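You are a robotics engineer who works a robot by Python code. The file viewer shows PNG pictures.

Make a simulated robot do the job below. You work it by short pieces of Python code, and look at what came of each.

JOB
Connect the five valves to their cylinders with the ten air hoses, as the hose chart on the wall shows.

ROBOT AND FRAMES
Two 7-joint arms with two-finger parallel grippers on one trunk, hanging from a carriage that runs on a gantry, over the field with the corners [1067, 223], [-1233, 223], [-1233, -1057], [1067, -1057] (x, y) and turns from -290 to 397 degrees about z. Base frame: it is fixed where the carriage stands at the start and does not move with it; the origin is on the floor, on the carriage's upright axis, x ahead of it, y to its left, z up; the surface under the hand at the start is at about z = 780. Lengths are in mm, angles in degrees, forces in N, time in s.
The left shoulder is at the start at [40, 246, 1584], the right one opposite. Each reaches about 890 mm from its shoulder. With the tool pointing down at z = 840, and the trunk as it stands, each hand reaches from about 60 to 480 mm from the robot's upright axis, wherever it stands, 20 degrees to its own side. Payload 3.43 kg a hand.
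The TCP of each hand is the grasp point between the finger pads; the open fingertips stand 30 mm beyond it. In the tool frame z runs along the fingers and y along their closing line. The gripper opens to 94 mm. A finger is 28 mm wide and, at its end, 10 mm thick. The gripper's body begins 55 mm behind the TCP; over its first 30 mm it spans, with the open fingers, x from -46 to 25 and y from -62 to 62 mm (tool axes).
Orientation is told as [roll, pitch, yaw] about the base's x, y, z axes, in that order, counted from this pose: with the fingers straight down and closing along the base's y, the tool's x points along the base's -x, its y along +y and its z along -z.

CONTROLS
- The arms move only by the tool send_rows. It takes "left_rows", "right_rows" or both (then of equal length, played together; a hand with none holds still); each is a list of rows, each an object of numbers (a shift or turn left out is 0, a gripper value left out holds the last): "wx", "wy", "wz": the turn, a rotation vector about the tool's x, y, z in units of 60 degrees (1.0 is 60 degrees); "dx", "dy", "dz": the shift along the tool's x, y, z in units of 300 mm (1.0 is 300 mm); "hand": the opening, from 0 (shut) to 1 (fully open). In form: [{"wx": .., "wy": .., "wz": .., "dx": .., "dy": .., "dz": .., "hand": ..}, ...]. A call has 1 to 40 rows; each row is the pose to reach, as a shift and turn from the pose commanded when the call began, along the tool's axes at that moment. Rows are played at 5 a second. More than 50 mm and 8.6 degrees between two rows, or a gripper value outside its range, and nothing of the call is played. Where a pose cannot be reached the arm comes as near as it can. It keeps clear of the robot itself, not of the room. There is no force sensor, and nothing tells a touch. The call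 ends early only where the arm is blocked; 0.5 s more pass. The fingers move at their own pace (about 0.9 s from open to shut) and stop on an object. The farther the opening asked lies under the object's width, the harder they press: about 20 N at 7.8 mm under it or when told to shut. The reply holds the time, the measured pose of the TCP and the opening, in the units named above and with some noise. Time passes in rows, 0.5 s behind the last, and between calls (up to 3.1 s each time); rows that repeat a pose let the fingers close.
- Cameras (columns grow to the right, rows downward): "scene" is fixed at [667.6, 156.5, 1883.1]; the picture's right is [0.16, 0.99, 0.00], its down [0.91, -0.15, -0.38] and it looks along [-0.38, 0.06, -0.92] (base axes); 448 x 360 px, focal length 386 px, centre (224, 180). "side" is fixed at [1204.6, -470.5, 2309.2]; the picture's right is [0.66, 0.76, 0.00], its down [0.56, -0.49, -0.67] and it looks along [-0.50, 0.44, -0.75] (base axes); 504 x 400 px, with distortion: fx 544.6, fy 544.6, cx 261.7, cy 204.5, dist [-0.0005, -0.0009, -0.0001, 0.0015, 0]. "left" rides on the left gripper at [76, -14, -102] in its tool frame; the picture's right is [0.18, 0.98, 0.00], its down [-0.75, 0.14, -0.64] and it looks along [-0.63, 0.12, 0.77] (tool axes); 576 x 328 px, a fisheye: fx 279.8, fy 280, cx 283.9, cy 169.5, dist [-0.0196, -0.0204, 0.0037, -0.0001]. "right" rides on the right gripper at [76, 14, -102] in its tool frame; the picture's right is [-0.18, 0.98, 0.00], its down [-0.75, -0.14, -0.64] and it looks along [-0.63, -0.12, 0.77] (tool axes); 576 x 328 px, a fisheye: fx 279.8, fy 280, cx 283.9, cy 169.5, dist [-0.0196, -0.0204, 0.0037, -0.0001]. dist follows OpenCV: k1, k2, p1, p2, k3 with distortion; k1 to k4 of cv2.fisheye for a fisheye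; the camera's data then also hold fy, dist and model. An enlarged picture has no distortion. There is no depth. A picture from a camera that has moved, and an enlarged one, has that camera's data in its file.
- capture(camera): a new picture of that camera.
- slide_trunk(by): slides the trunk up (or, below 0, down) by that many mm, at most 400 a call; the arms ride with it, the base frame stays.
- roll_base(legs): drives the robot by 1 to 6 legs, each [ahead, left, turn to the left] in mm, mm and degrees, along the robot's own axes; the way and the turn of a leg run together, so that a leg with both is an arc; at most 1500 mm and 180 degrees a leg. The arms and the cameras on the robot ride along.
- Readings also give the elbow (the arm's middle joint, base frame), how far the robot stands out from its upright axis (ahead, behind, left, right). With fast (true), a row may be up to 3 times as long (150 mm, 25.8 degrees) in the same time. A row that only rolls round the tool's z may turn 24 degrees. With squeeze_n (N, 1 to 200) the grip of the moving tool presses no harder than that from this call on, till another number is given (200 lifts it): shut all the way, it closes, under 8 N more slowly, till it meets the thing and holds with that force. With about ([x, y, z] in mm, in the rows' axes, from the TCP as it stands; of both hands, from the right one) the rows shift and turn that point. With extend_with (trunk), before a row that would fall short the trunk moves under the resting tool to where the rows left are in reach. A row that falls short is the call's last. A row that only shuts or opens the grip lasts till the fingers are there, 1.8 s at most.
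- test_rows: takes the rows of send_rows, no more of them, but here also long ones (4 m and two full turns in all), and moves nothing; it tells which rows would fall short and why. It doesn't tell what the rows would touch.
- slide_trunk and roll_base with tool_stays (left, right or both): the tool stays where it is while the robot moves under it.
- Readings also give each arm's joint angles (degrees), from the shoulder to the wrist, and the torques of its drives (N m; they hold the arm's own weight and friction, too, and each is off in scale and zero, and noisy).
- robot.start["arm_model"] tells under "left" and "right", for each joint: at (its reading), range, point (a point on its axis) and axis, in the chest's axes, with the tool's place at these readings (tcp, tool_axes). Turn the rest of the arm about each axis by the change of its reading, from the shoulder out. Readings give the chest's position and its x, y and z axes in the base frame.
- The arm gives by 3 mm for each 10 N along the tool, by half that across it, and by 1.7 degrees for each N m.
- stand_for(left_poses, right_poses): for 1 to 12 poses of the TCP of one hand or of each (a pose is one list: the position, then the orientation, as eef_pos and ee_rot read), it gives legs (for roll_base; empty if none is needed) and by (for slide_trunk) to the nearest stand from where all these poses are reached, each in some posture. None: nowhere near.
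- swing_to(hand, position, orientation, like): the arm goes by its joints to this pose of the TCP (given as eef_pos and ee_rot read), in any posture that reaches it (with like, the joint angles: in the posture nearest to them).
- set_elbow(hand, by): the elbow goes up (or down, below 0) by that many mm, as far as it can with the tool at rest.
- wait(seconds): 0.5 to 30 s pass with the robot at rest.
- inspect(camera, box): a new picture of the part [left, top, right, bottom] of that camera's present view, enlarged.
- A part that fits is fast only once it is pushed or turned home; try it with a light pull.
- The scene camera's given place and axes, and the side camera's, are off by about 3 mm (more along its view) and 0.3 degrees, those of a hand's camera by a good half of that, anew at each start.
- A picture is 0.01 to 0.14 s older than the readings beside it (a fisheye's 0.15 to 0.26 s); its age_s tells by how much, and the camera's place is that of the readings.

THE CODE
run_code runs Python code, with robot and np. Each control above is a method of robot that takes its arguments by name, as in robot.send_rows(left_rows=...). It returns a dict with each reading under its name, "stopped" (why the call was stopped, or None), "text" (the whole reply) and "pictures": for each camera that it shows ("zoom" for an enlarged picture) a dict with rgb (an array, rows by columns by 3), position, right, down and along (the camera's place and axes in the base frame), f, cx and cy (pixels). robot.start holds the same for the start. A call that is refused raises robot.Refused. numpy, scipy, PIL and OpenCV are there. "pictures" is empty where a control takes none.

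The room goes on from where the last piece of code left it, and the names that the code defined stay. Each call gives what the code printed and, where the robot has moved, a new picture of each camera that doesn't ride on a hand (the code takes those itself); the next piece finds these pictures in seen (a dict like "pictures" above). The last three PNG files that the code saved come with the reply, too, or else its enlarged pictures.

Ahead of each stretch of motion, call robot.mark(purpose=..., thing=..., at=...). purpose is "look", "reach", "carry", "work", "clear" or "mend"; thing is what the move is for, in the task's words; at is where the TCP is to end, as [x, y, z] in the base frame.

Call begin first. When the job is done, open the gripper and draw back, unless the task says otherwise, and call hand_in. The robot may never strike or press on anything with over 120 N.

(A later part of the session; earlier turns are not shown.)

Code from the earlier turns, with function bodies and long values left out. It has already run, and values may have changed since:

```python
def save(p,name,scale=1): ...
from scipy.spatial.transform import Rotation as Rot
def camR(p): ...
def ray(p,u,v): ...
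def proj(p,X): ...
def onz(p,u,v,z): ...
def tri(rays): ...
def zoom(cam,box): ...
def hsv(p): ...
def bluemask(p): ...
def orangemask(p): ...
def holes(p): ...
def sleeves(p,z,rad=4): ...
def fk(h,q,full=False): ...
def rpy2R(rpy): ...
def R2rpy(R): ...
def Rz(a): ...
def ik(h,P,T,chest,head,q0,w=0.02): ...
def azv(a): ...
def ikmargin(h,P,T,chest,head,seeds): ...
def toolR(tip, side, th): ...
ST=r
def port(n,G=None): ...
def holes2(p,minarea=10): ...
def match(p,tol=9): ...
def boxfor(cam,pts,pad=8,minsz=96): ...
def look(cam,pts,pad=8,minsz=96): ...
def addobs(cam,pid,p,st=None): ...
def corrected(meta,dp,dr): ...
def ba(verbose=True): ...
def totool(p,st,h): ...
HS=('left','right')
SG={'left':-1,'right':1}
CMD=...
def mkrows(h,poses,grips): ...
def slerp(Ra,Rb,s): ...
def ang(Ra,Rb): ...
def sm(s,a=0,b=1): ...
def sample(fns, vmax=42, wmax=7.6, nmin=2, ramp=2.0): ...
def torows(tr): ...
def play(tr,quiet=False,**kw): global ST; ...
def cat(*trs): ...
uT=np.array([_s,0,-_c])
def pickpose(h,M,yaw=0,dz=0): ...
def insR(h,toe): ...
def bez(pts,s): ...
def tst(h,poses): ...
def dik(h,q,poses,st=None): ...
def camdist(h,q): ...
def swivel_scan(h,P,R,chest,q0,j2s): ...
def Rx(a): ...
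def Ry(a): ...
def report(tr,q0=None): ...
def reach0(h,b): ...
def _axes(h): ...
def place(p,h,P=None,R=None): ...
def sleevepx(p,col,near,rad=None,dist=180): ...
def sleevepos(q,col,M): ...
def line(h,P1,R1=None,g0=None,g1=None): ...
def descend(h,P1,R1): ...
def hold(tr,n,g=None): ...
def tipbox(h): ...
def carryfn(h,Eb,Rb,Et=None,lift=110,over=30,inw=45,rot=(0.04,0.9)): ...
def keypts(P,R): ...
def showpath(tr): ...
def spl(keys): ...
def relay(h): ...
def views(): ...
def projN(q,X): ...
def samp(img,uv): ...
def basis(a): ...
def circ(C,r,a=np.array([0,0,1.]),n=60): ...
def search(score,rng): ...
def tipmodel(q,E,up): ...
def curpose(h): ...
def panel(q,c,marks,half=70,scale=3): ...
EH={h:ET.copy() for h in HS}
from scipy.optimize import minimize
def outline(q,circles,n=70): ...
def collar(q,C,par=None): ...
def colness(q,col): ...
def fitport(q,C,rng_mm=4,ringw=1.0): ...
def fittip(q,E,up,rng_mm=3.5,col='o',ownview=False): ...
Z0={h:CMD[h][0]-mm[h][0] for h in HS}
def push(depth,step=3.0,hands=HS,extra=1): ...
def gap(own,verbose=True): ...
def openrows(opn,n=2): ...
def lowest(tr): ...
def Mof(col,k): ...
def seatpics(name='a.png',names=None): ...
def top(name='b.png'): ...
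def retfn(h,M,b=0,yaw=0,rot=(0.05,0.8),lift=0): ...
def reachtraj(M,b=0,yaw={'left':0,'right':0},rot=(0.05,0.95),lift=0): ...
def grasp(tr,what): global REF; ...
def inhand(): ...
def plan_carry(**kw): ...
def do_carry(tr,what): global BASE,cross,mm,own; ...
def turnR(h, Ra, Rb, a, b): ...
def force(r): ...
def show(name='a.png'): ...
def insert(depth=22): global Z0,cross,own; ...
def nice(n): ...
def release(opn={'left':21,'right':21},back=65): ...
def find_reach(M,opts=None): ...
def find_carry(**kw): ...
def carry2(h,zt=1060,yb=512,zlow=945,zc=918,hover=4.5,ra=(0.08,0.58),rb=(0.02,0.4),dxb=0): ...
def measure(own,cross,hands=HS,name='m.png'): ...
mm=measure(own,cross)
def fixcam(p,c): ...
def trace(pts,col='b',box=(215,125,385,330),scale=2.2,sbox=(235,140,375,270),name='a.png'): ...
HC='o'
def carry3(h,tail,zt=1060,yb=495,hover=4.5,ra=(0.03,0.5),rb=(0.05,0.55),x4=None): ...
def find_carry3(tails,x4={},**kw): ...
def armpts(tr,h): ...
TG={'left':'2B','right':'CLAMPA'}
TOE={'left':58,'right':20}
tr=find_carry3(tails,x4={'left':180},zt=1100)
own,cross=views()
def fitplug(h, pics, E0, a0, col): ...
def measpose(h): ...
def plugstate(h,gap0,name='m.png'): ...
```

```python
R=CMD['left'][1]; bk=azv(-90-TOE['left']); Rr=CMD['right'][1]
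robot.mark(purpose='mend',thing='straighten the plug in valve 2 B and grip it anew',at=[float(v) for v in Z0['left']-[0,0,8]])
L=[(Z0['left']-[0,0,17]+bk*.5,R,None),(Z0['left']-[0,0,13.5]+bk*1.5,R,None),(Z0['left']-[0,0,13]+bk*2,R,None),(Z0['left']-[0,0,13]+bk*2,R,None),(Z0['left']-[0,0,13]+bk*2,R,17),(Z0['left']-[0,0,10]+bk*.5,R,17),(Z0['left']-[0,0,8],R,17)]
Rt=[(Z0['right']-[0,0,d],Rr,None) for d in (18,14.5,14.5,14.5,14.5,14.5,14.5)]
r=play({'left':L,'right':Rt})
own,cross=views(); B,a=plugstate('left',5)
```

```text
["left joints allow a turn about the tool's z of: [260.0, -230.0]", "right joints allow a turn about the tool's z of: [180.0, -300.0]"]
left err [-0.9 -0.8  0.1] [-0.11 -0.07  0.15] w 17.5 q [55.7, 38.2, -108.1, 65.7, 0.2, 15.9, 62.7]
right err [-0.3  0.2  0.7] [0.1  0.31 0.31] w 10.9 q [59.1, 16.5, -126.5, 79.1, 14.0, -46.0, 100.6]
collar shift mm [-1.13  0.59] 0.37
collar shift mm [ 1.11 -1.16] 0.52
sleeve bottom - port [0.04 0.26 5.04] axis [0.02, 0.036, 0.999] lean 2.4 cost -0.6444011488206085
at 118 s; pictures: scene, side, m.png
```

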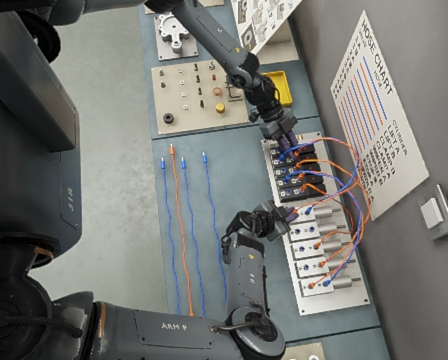

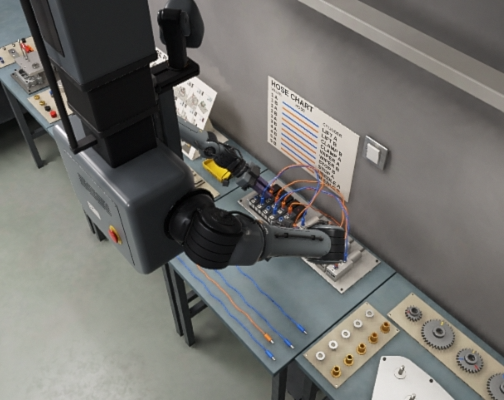

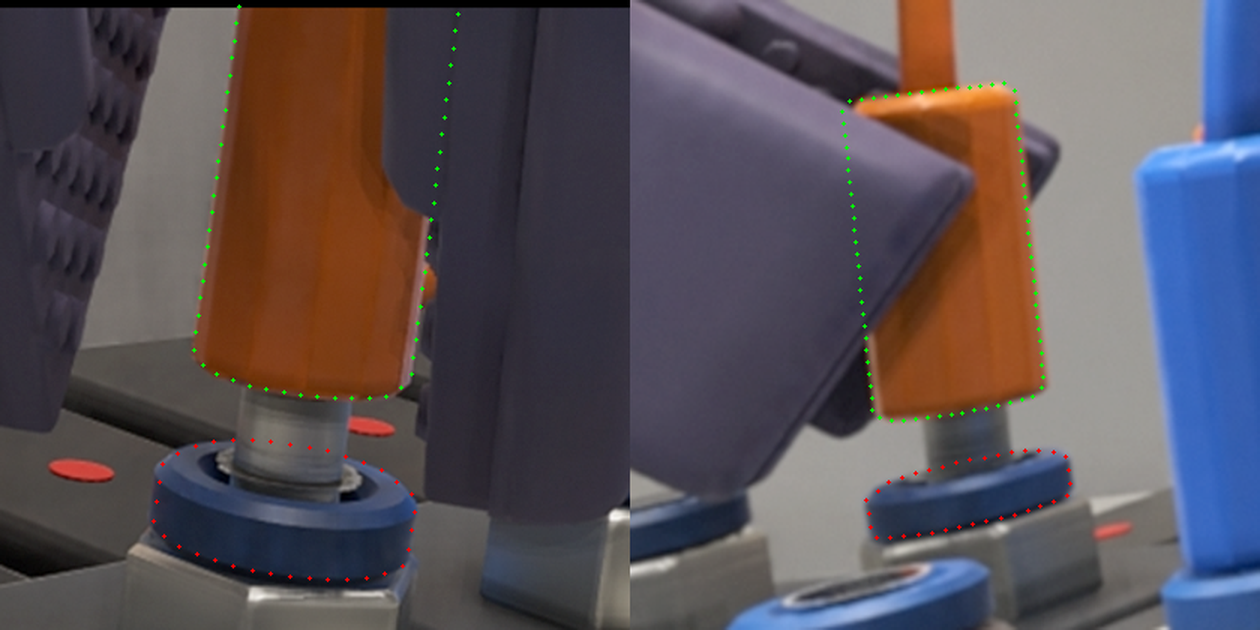

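```python
Z0['left']=Z0['left']-bk*2.5
robot.mark(purpose='work',thing='push the plug home in valve 2 B',at=[float(v) for v in Z0['left']-[0,0,13]])
L=[(Z0['left']-[0,0,8],R,17),(Z0['left']-[0,0,8],R,17),(Z0['left']-[0,0,8],R,0)]+[(Z0['left']-[0,0,d]+bk*b,R,None) for d,b in ((8,0),(11,.4),(14.5,.8),(18,1.2),(21,1.5),(22,1.6),(22,1.6))]
r=play({'left':L})
EH['left']=EH['left']+2.5*uT
own,cross=show(); g=gap(own)
```

```text
["left joints allow a turn about the tool's z of: [260.0, -240.0]"]
left err [1.6 0.  8. ] [ 0.37 -1.42 -0.44] w 10.5 q [54.3, 37.0, -107.4, 63.1, 1.5, 18.5, 62.3]
right err [-0.3  0.1  0.6] [0.12 0.25 0.23] w 10.9 q [59.1, 16.5, -126.6, 79.0, 14.1, -46.1, 100.6]
left gap -0.07 slip in grip -1.94 scores 0.53 0.25
right gap 0.15 slip in grip 0.47 scores 0.48 0.38
at 121 s; pictures: scene, side, a.png
```

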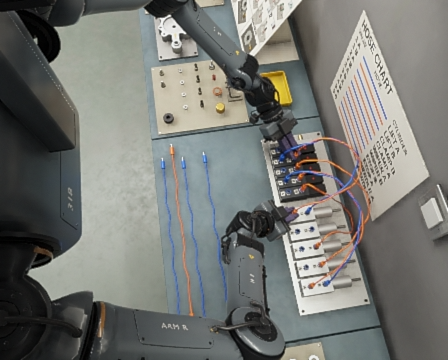

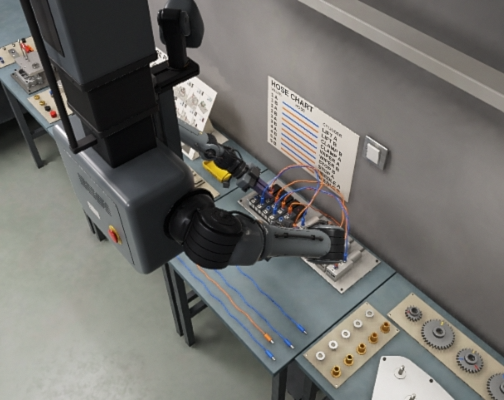

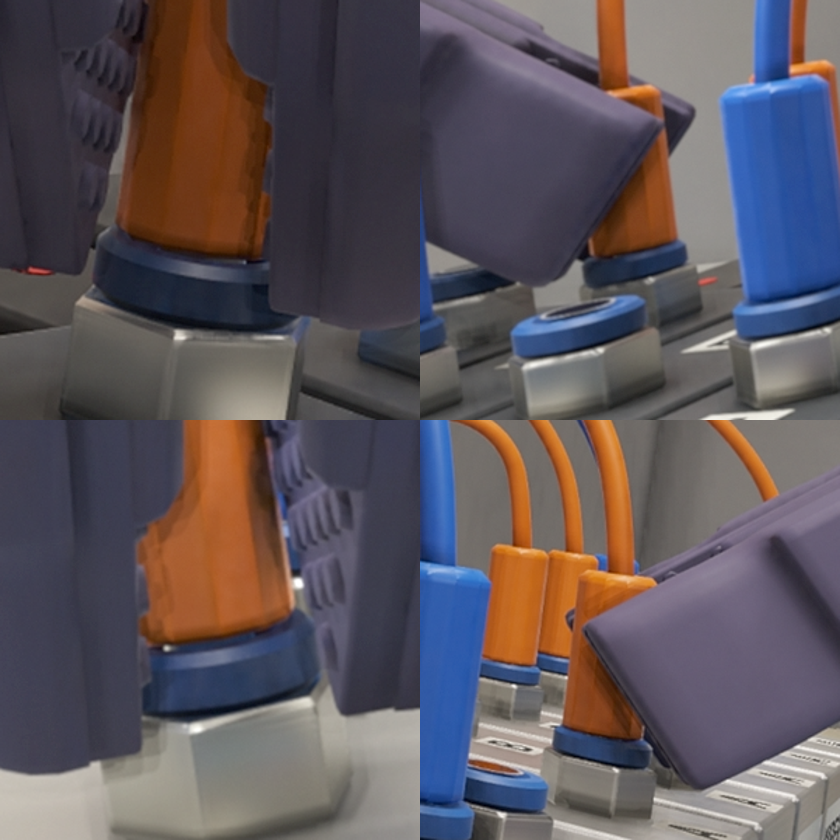

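```python
Z0['left']=Z0['left']+bk*0.8
r=release({'left':19,'right':21}); seatpics('c.png'); top()
HC='o'; tr=find_reach(Mof('o',4))
if tr: lowest(tr); r=grasp(tr,'fifth orange hose, both ends'); print([r[h+'_elbow'] for h in HS])
```

```text
["left joints allow a turn about the tool's z of: [250.0, -220.0]", "right joints allow a turn about the tool's z of: [180.0, -290.0]"]
left err [-1.  -0.8  0.7] [-0.   0.   0.3] w 19.4 q [59.5, 48.6, -110.1, 77.9, -0.3, 14.5, 61.7]
right err [0.8 0.6 0. ] [ 0.18 -0.21  0.09] w 20.8 q [61.2, 24.1, -127.2, 95.3, 20.3, -54.1, 92.0]
{} every row is in reach
  left 20 min cam 171.0 at 9 min j2 5.0 j4min 81.0 |j5| 84.0 end [  57.    5. -141.   86.  -80.  -28.  105.]
  right 20 min cam 167.0 at 3 min j2 -1.0 j4min 84.0 |j5| 84.0 end [  57.   -1. -142.   84.  -80.  -23.  107.]
left  (157,401,888) (144,364,895) (137,325,894) (132,292,891) (128,263,887) (125,237,883) (121,213,879) (118,191,875) (115,171,872) (112,153,867) (109,136,860) (106,121,853) (103,107,846) (100,95,839) (97,85,831) (94,78,820) (93,76,807) (93,76,794) (93,76,784) (93,76,779)
right  (403,335,886) (422,300,893) (441,268,892) (458,241,889) (474,219,885) (488,198,881) (502,180,877) (516,163,873) (529,147,869) (541,133,864) (554,120,858) (565,109,851) (577,99,845) (588,90,838) (598,83,831) (608,77,821) (612,76,808) (612,76,795) (612,76,785) (612,76,780)
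["left joints allow a turn about the tool's z of: [270.0, -70.0]", "right joints allow a turn about the tool's z of: [60.0, -280.0]"]
left err [ 1.6  0.8 -0.4] [0.15 0.3  0.07] w 10.8 q [57.0, 3.8, -142.3, 85.6, -79.6, -26.6, 104.9]
right err [-0.2  0.  -0.3] [ 0.08 -0.2   0.06] w 10.8 q [57.0, -2.3, -143.6, 83.4, -79.6, -21.8, 107.6]
[[119.7, 174.9, 1225.6], [582.9, 177.0, 1223.9]]
at 127 s; pictures: scene, side, c.png, b.png, a.png
```

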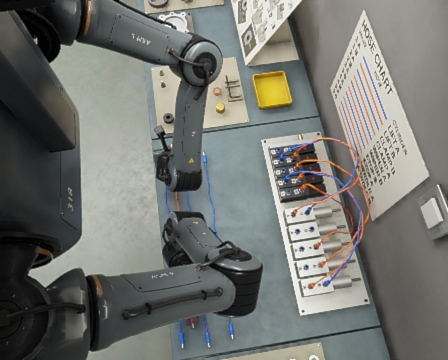

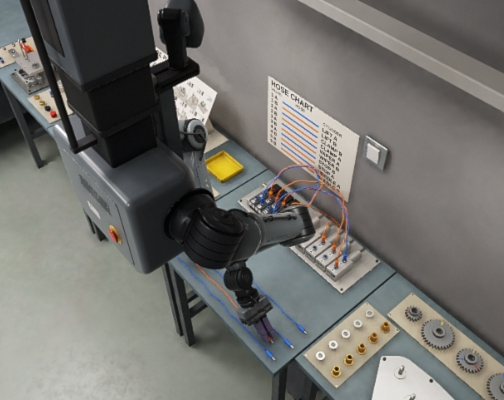

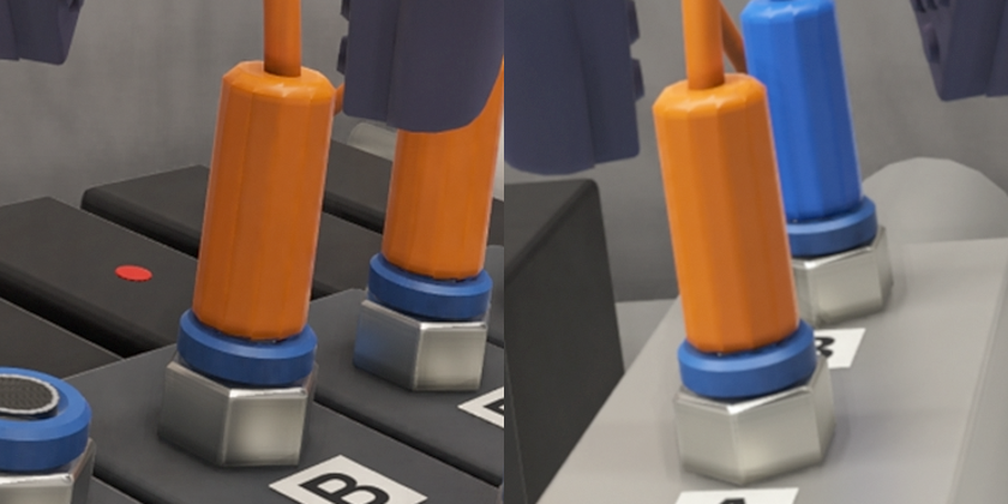

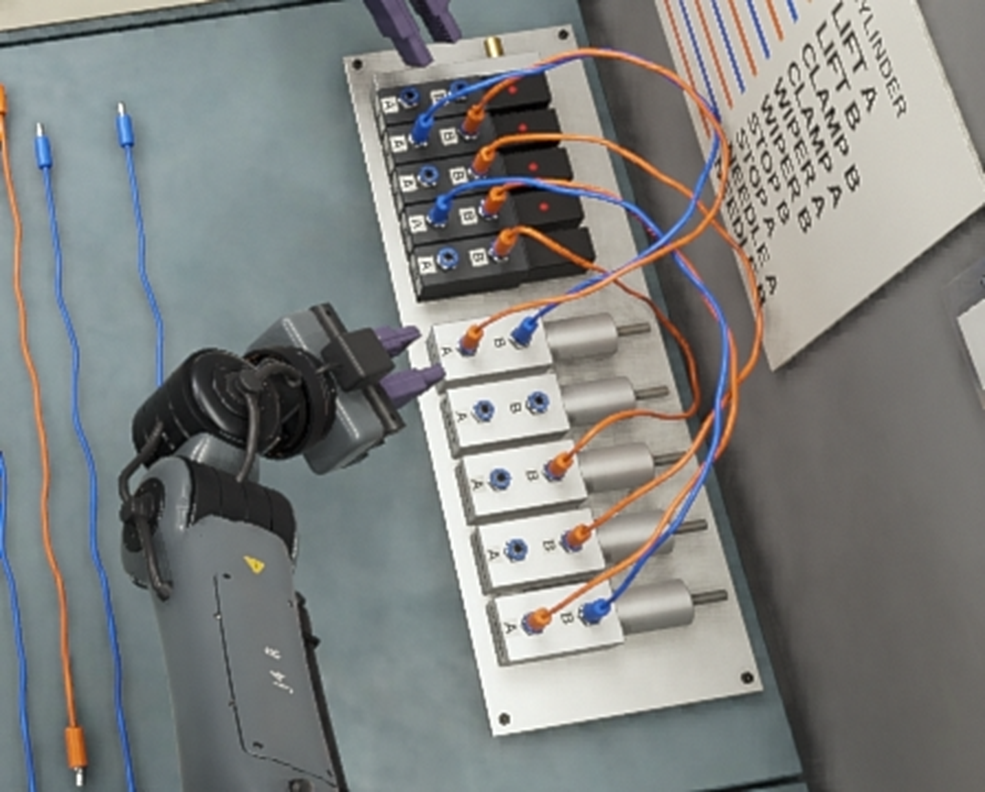

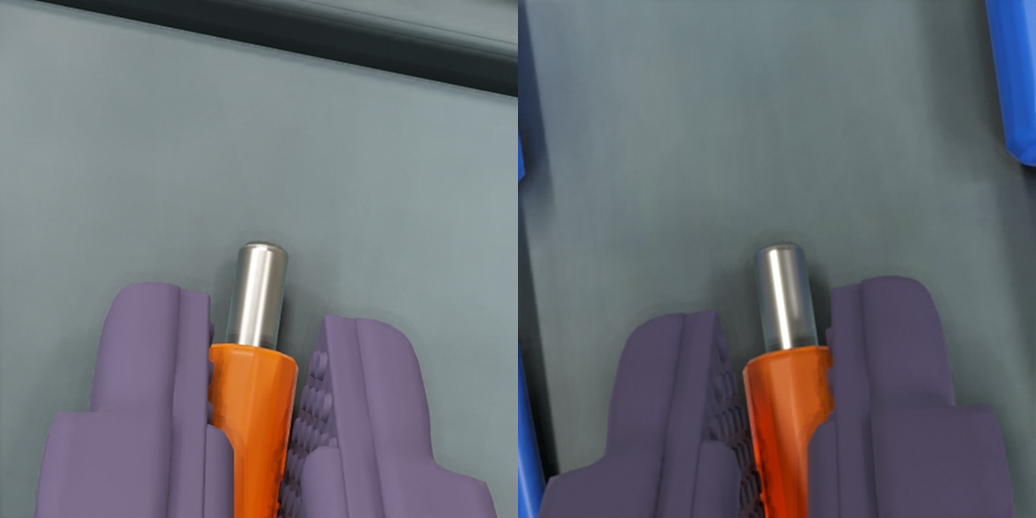

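```python
TG={'left':'1B','right':'LIFTB'}; TOE={'left':25,'right':14}
UOFF={'left':-0.9,'right':-1.4}; POFF={'left':np.array([-0.5,0.3,0.8]),'right':np.array([-2.0,0.9,0.5])}
inhand()
tails={'left':[[-12,48,165],[-18,22,110],[-16,0,55],[-7,-2,16]],'right':[[0,50,165],[0,30,115],[0,8,65],[0,1,22]]}
tr=find_carry3(tails,x4={'left':170},zt=1090)
if tr: do_carry(tr,'orange hose to valve 1 B and LIFT B')
```

```text
left in hand (t,u,y) [-0.13 -0.9   0.06] 0.76
right in hand (t,u,y) [ 0.49 -1.4  -0.17] 0.78
span [481, 477, 468, 457, 443, 429, 415, 402, 388, 372, 357, 341, 326, 310, 293, 276, 263, 258, 258, 261, 267, 271, 270, 267, 260, 255, 253]
  left 27 min cam 166.0 at 11 min j2 4.0 j4min 82.0 |j5| 83.0 end [  66.   38. -131.   82.   19.  -23.   93.]
  right 27 min cam 180.0 at 13 min j2 -2.0 j4min 80.0 |j5| 82.0 end [  68.   17. -133.   80.    6.  -47.  117.]
every row is in reach
["left joints allow a turn about the tool's z of: [270.0, -190.0]", "right joints allow a turn about the tool's z of: [180.0, -310.0]"]
left err [-0.5 -0.9  0.1] [ 0.06 -0.1  -0.18] w 10.8 q [56.3, 42.8, -114.4, 82.7, 13.9, -20.2, 82.6]
right err [ 2.2 -0.4 -1.9] [ 0.21 -0.01  0.12] w 10.5 q [63.3, 20.4, -126.1, 79.9, 8.6, -46.2, 107.8]
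left tip-port [-0.1   0.86  4.9 ] | tip in tool (t,u,y) [ 0.2  -1.63  0.18] port [-0.2   0.16  0.07] res [-0.3   0.03] scores [0.92 1.54 0.86 0.5 ]
right tip-port [0.09 0.69 4.49] | tip in tool (t,u,y) [ 0.73 -2.18 -0.4 ] port [-2.05  1.02  0.26] res [-1.15 -1.11] scores [0.88 1.64 0.8  0.69]
at 133 s; pictures: scene, side, b.png, m.png
```

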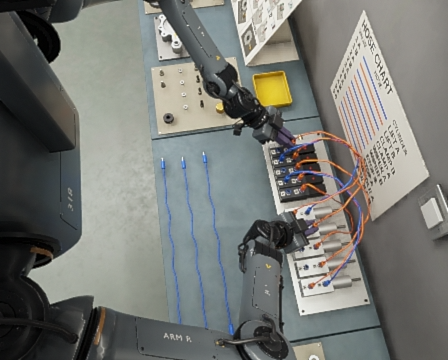

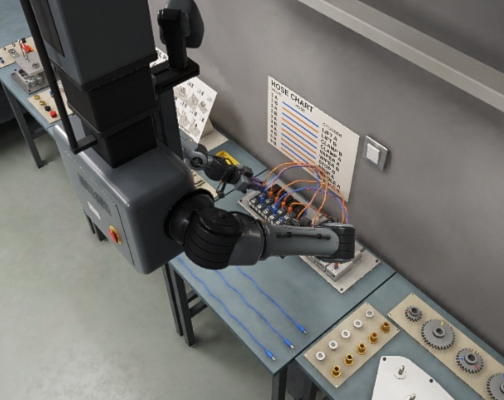

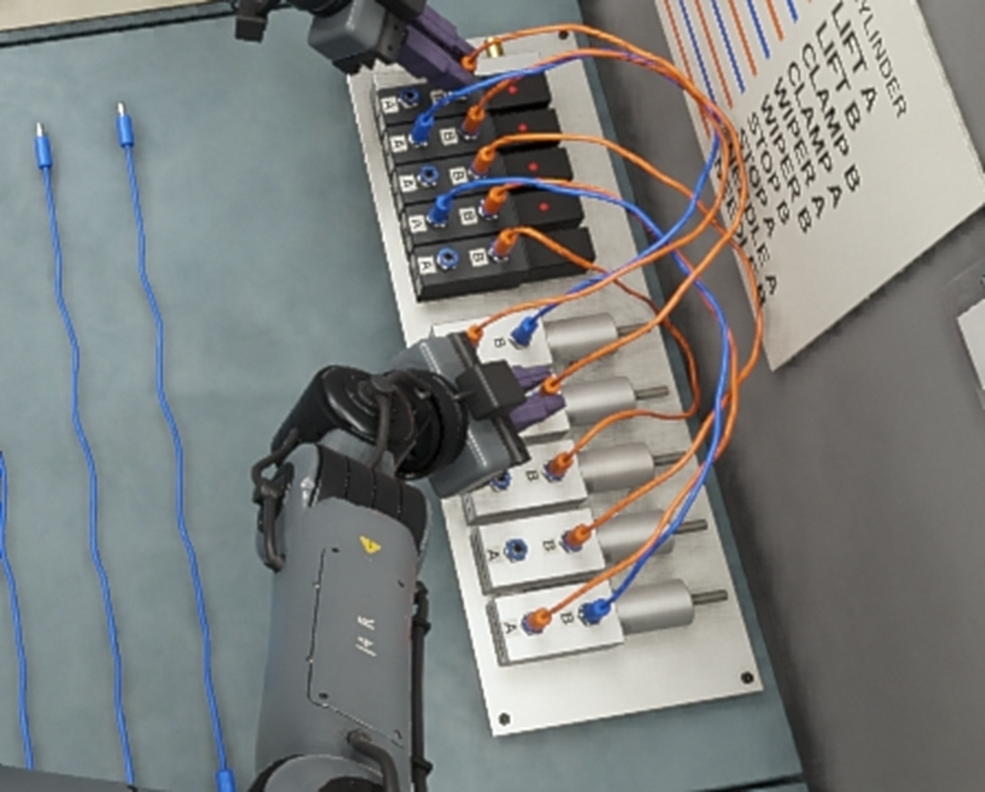

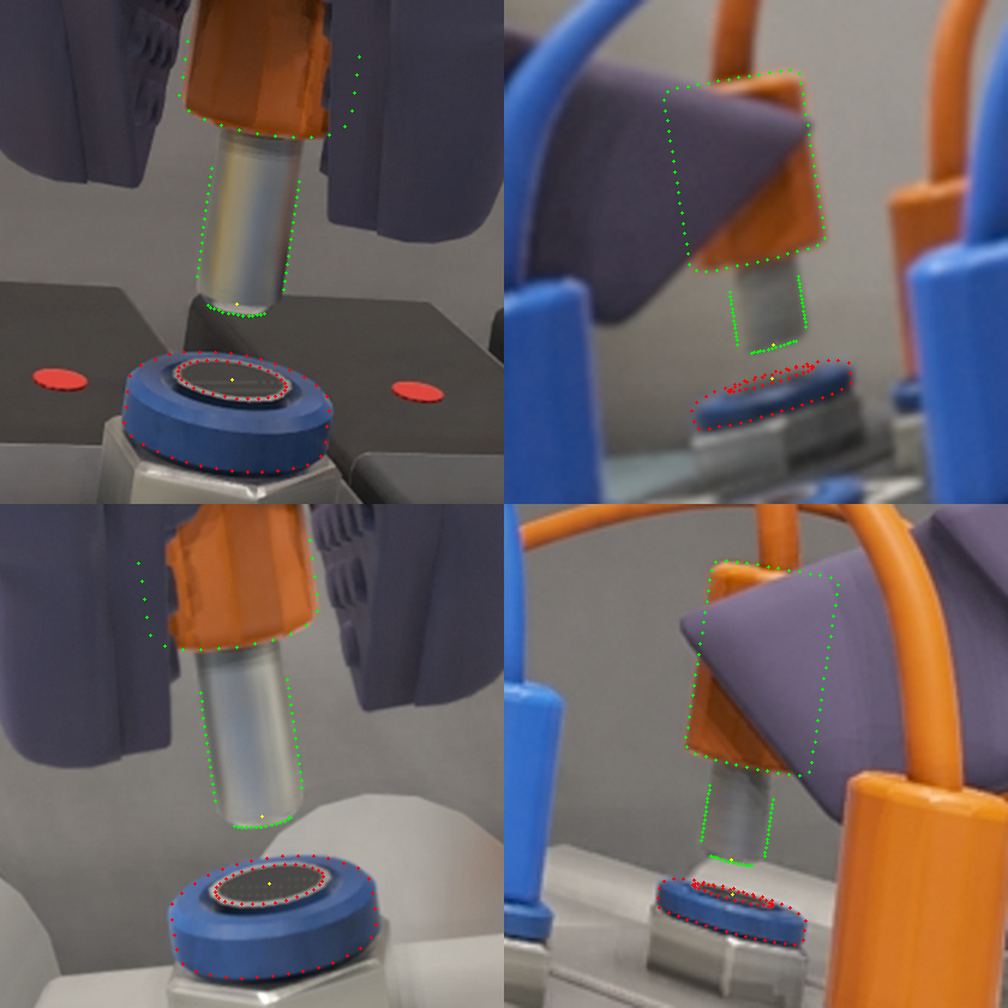

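```python
def insert(depth=22,ff=0.7):
    global Z0,own,cross
    Z0={h:CMD[h][0]-mm[h][0] for h in HS}
    robot.mark(purpose='work',thing='push the plugs home in %s and %s'%(nice(TG['left']),nice(TG['right'])),at=[float(v) for v in Z0['left']-[0,0,13]])
    tr={h:[(Z0[h]-[0,0,d]+azv(-90+SG[h]*TOE[h])*ff*np.clip((d-3)/16,0,1),CMD[h][1],None) for d in (-min(3,mm[h][0][2]),-1.5,0.5,3.5,7,11,15,18.5,depth-1,depth,depth)] for h in HS}
    r=play(tr); own,cross=show(); return gap(own)
g=insert()
```

```text
["left joints allow a turn about the tool's z of: [270.0, -190.0]", "right joints allow a turn about the tool's z of: [180.0, -300.0]"]
left err [-0.   0.9  8.8] [ 1.22 -0.71 -0.05] w 10.9 q [53.1, 40.5, -114.1, 77.8, 17.4, -18.0, 81.8]
right err [0.8 1.2 6. ] [ 1.05  0.33 -0.22] w 10.5 q [58.9, 19.4, -124.5, 75.3, 13.1, -44.8, 103.5]
left gap -0.18 slip in grip 0.11 scores 0.49 0.31
right gap -0.09 slip in grip 0.25 scores 0.56 0.47
at 136 s; pictures: scene, side, a.png
```

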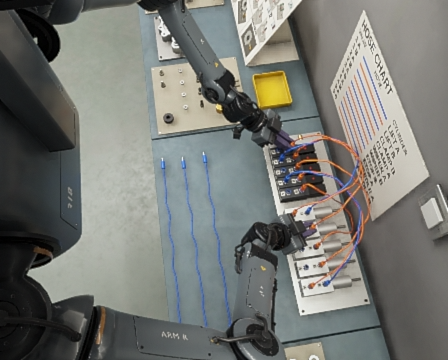

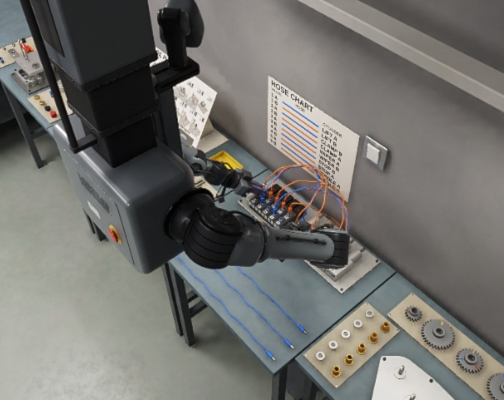

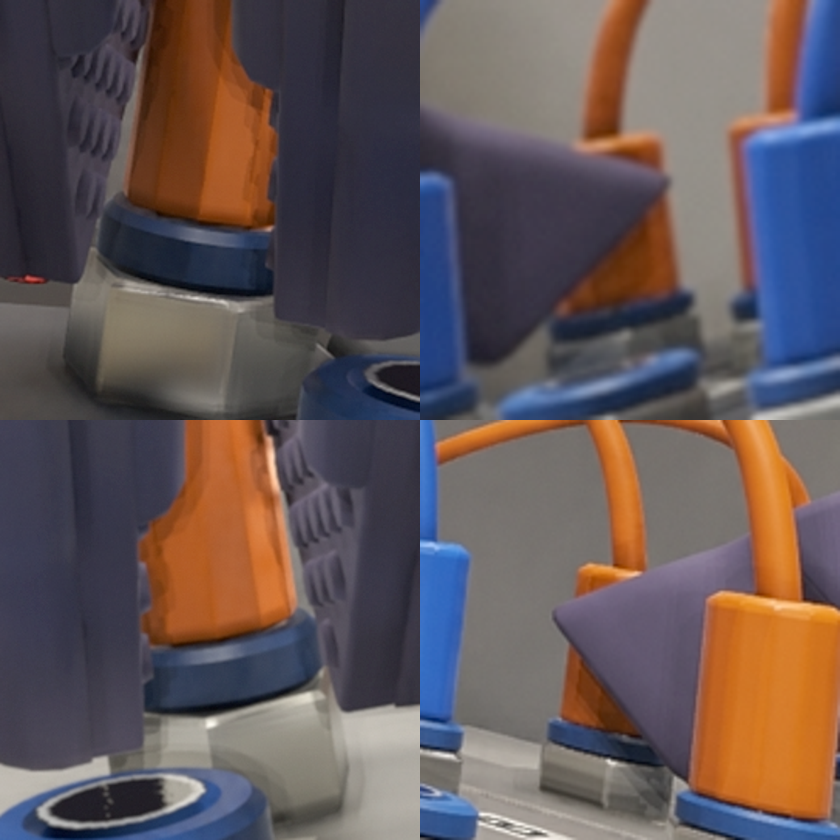

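```python
r=release({'left':20,'right':21}); seatpics('c.png'); top()
HC='b'; tr=find_reach(Mof('b',2))
if tr: r=grasp(tr,'third blue hose, both ends'); print([r[h+'_elbow'] for h in HS])
```

```text
["left joints allow a turn about the tool's z of: [260.0, -110.0]", "right joints allow a turn about the tool's z of: [180.0, -300.0]"]
left err [-0.3  0.7  0.9] [ 0.12  0.02 -0.12] w 19.5 q [56.9, 51.2, -116.5, 94.3, 17.2, -23.3, 78.1]
right err [ 1.4  0.1 -1.1] [-0.08 -0.09 -0.28] w 20.6 q [63.5, 26.7, -126.7, 93.0, 15.1, -53.3, 100.3]
{} every row is in reach
  left 20 min cam 173.0 at 5 min j2 -0.0 j4min 69.0 |j5| 84.0 end [  59.   -0. -136.   69.  -80.  -21.   88.]
  right 20 min cam 174.0 at 2 min j2 9.0 j4min 74.0 |j5| 84.0 end [  59.    9. -133.   74.  -79.  -27.   86.]
["left joints allow a turn about the tool's z of: [260.0, -80.0]", "right joints allow a turn about the tool's z of: [90.0, -260.0]"]
left err [-0.7 -0.3  0.1] [ 0.   0.2 -0.1] w 10.6 q [59.8, -1.6, -138.1, 69.1, -79.0, -19.1, 89.4]
right err [0.9 1.2 0.1] [ 0.   0.1 -0. ] w 10.8 q [60.0, 8.0, -135.4, 74.3, -78.0, -25.5, 86.7]
[[155.2, 183.3, 1237.9], [642.5, 190.5, 1242.7]]
at 143 s; pictures: scene, side, c.png, b.png, a.png
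```

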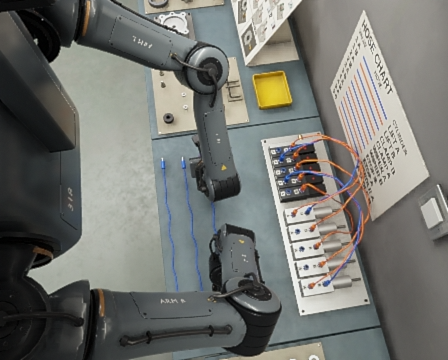

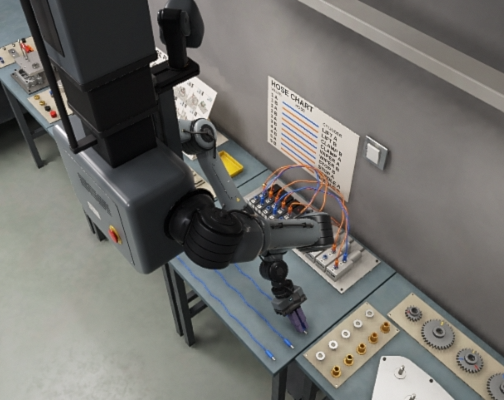

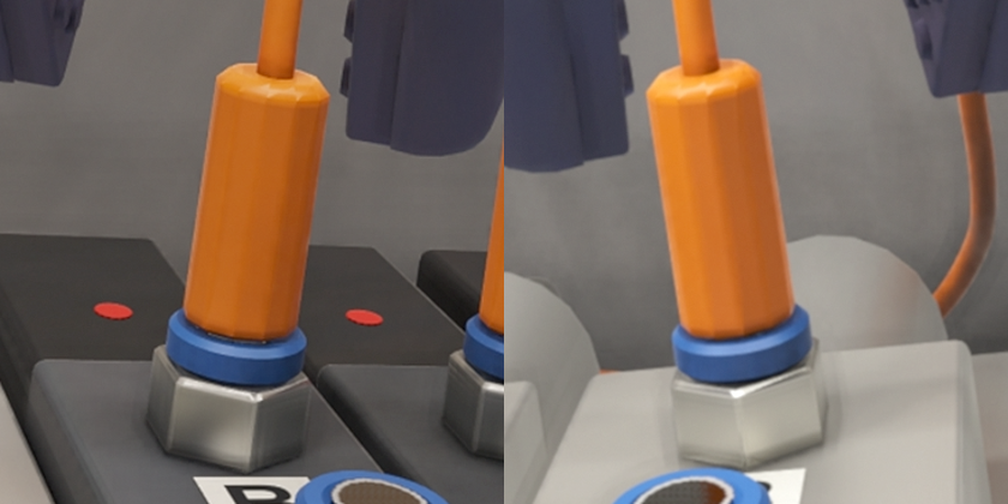

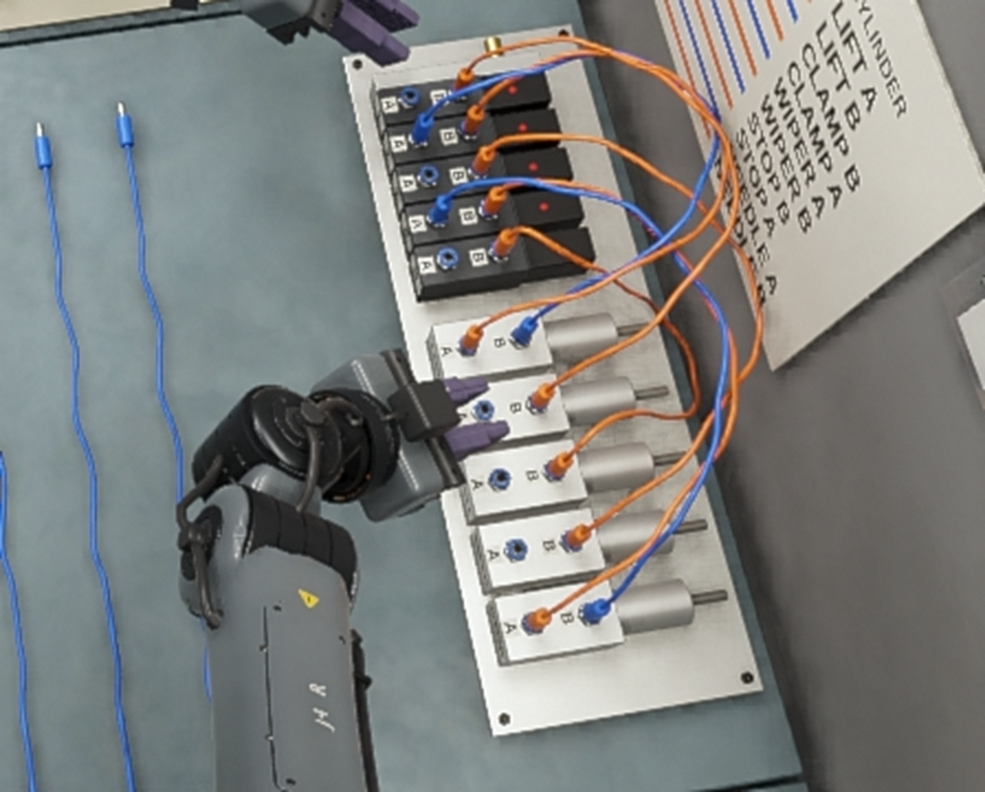

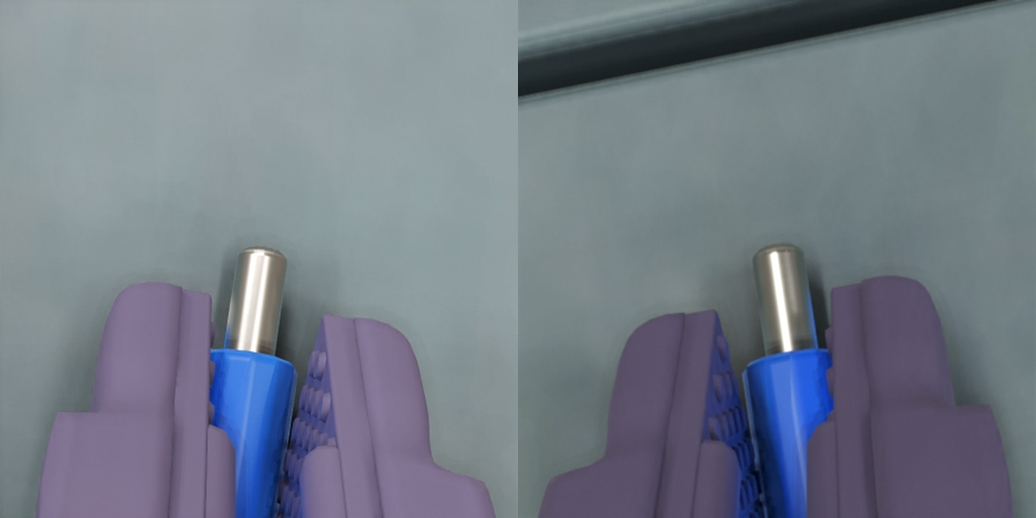

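```python
TG={'left':'5A','right':'NEEDLEA'}; TOE={'left':15,'right':15}
UOFF={'left':-1.0,'right':-1.7}; POFF={'left':np.array([-0.4,0.3,0.6]),'right':np.array([-2.0,0.8,0.4])}
inhand()
tails={h:[[0,78,175],[0,52,128],[0,14,75],[0,0,24]] for h in HS}
tr=find_carry3(tails,zt=1100,yb=485)
if tr: do_carry(tr,'blue hose to valve 5 A and NEEDLE A')
```

```text
left in hand (t,u,y) [-1.18 -1.    0.02] 0.89
right in hand (t,u,y) [ 0.35 -1.7  -0.29] 0.88
span [481, 478, 469, 457, 440, 422, 403, 385, 364, 340, 315, 290, 267, 244, 218, 191, 170, 167, 166, 166, 166, 166, 166, 166, 166, 166, 166]
  left 27 min cam 177.0 at 2 min j2 -1.0 j4min 71.0 |j5| 82.0 end [  65.   20. -132.   86.   13.  -51.  108.]
  right 27 min cam 174.0 at 10 min j2 8.0 j4min 76.0 |j5| 81.0 end [  62.   30. -128.   89.   19.  -47.   98.]
every row is in reach
["left joints allow a turn about the tool's z of: [300.0, -180.0]", "right joints allow a turn about the tool's z of: [180.0, -290.0]"]
left err [ 1.3 -0.8 -0.7] [-0.19  0.05  0.2 ] w 10.6 q [60.6, 23.2, -125.4, 86.0, 14.5, -49.5, 100.0]
right err [ 0.5 -0.3 -0.3] [-0.  -0.   0.1] w 10.8 q [59.6, 31.1, -124.7, 89.3, 19.3, -45.9, 93.9]
left tip-port [ 0.96 -0.39  3.52] | tip in tool (t,u,y) [-0.53 -1.31  0.09] port [-1.35  1.    0.93] res [-1.61 -1.36] scores [1.07 1.39 0.65 0.55]
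right tip-port [ 0.02 -0.66  5.08] | tip in tool (t,u,y) [ 0.07 -1.13 -0.25] port [-1.91  0.9   0.1 ] res [0.33 0.38] scores [1.2  1.37 0.7  0.8 ]
at 148 s; pictures: scene, side, b.png, m.png
```

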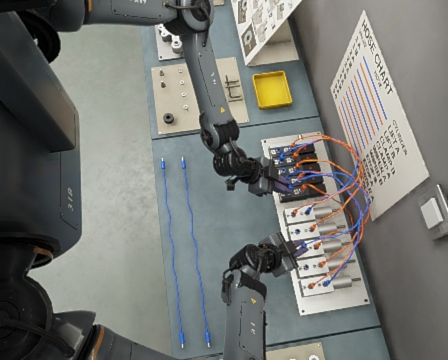

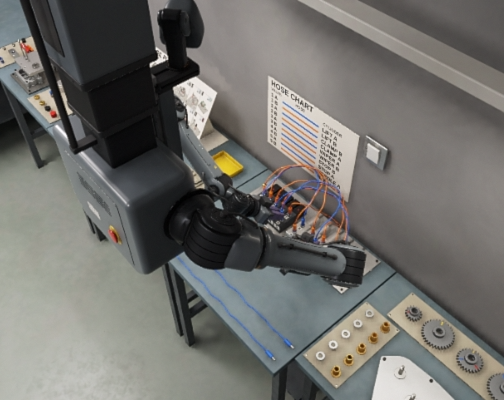

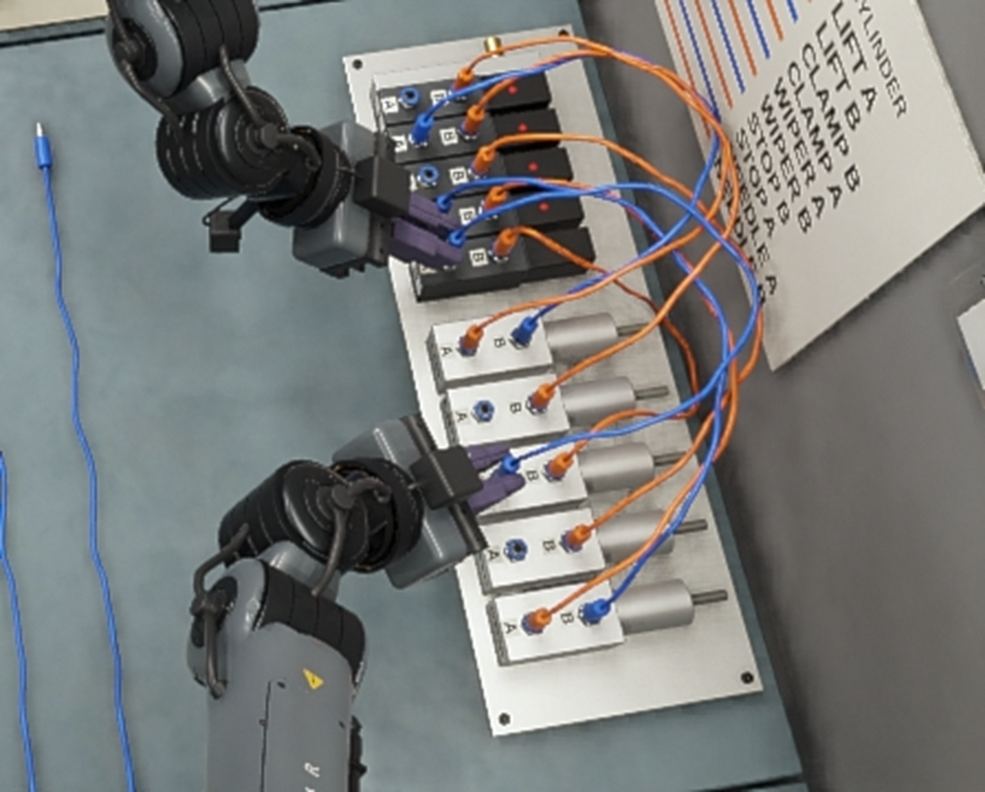

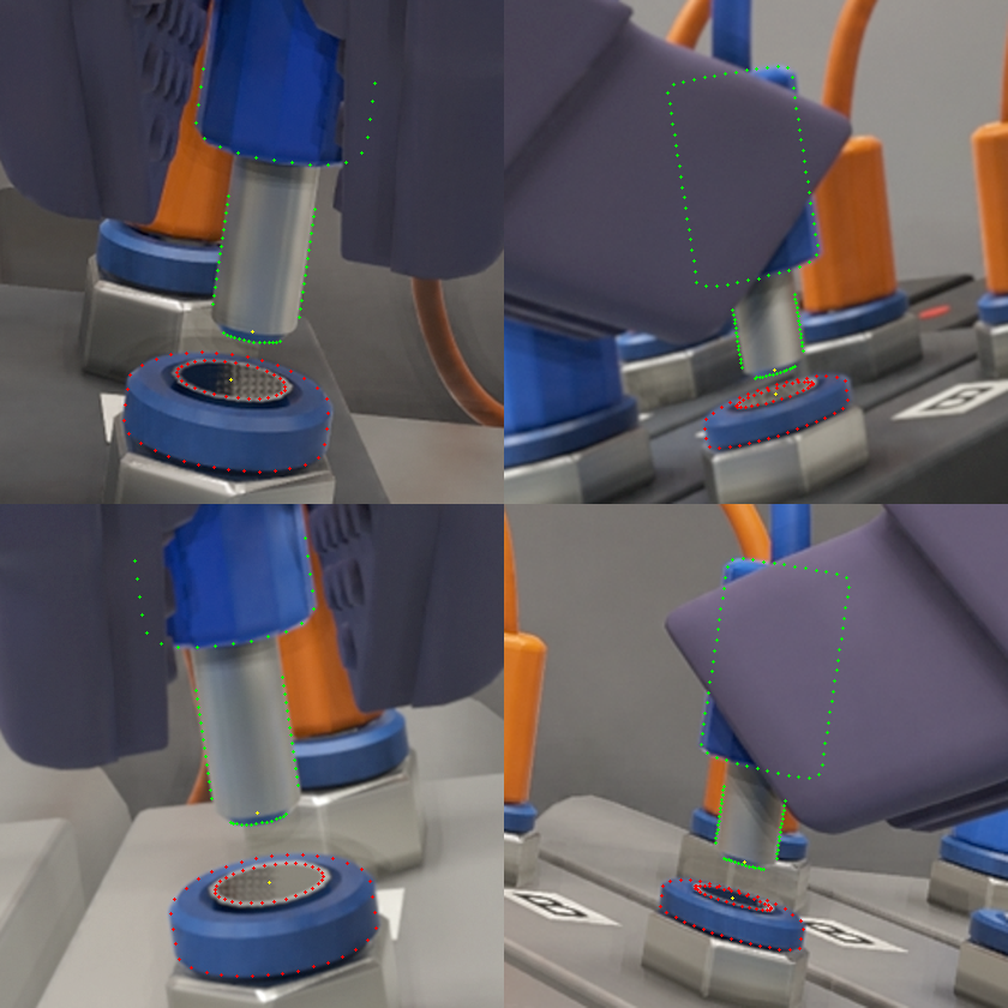

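```python
g=insert(ff=0.5)
```

```text
["left joints allow a turn about the tool's z of: [300.0, -180.0]", "right joints allow a turn about the tool's z of: [180.0, -290.0]"]
left err [1.5 0.3 7. ] [ 0.81 -0.47  0.29] w 10.6 q [58.3, 21.6, -126.7, 81.8, 18.4, -48.0, 99.1]
right err [0.3 0.6 6.6] [ 1.13  0.43 -0.15] w 10.8 q [55.5, 29.5, -123.6, 84.3, 23.4, -43.7, 91.1]
left gap -0.77 slip in grip -1.00 scores 0.24 0.38
right gap -0.66 slip in grip -0.07 scores 0.21 0.39
at 151 s; pictures: scene, side, a.png
```

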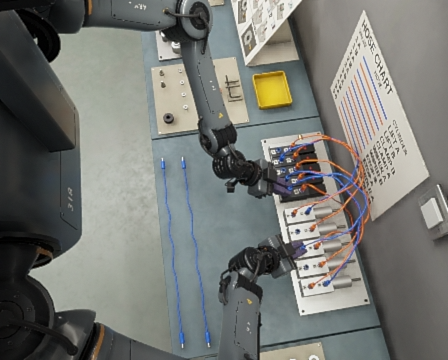

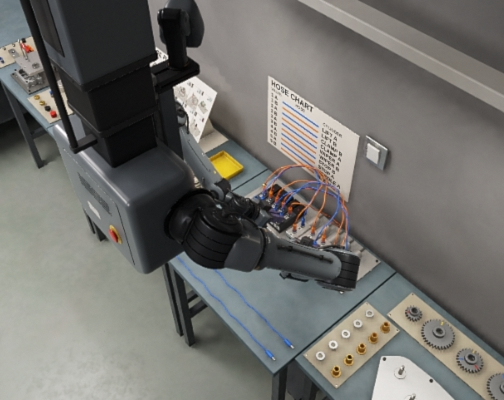

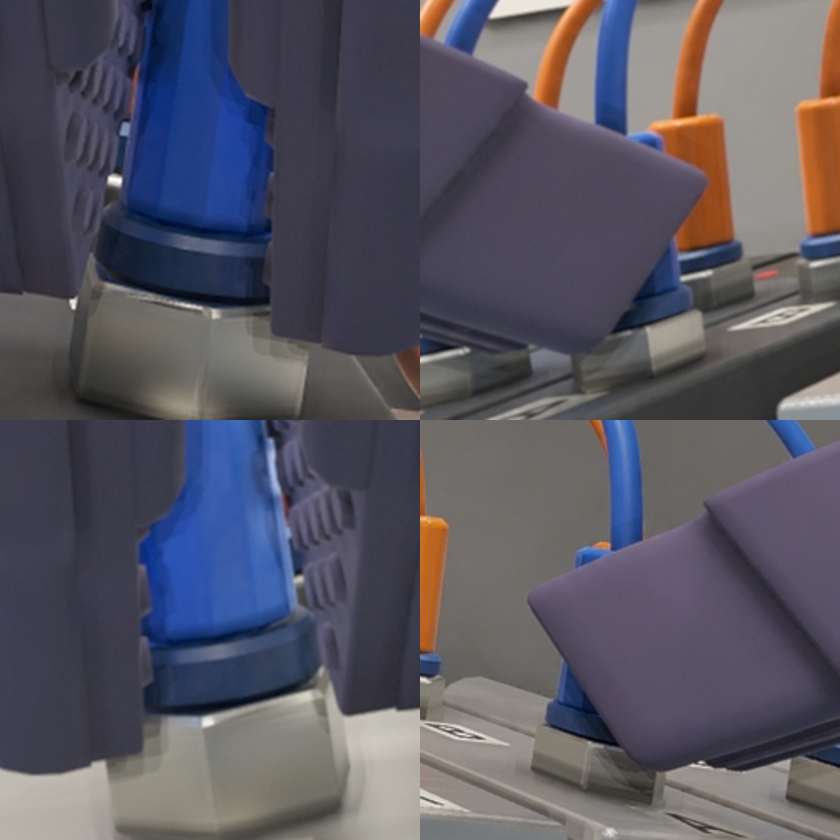

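```python
r=release({'left':18,'right':21}); seatpics('c.png'); top()
HC='b'; tr=find_reach(Mof('b',3))
if tr: r=grasp(tr,'fourth blue hose, both ends'); print([r[h+'_elbow'] for h in HS])
```

```text
["left joints allow a turn about the tool's z of: [290.0, -180.0]", "right joints allow a turn about the tool's z of: [180.0, -270.0]"]
left err [0.7 1.1 0.2] [-0.02 -0.06 -0.08] w 17.6 q [58.5, 29.8, -125.0, 97.6, 24.7, -54.5, 87.7]
right err [ 1.1  0.5 -0. ] [-0.11  0.04  0.08] w 20.5 q [56.0, 38.1, -123.0, 100.1, 28.2, -49.4, 81.6]
{} every row is in reach
  left 20 min cam 165.0 at 2 min j2 -2.0 j4min 78.0 |j5| 84.0 end [  58.   -2. -140.   78.  -80.  -22.  101.]
  right 20 min cam 164.0 at 3 min j2 8.0 j4min 83.0 |j5| 84.0 end [  58.    8. -138.   83.  -80.  -28.   98.]
["left joints allow a turn about the tool's z of: [270.0, -70.0]", "right joints allow a turn about the tool's z of: [70.0, -270.0]"]
left err [1.1 0.7 1. ] [ 0.08  0.1  -0.06] w 10.7 q [58.6, -3.0, -142.4, 79.0, -79.0, -19.7, 102.0]
right err [-1.1  0.   0.9] [ 0.08 -0.2   0.26] w 10.7 q [58.3, 6.8, -139.8, 83.3, -78.9, -27.2, 98.7]
[[162.0, 181.2, 1232.2], [635.5, 184.1, 1231.8]]
at 158 s; pictures: scene, side, c.png, b.png, a.png
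```

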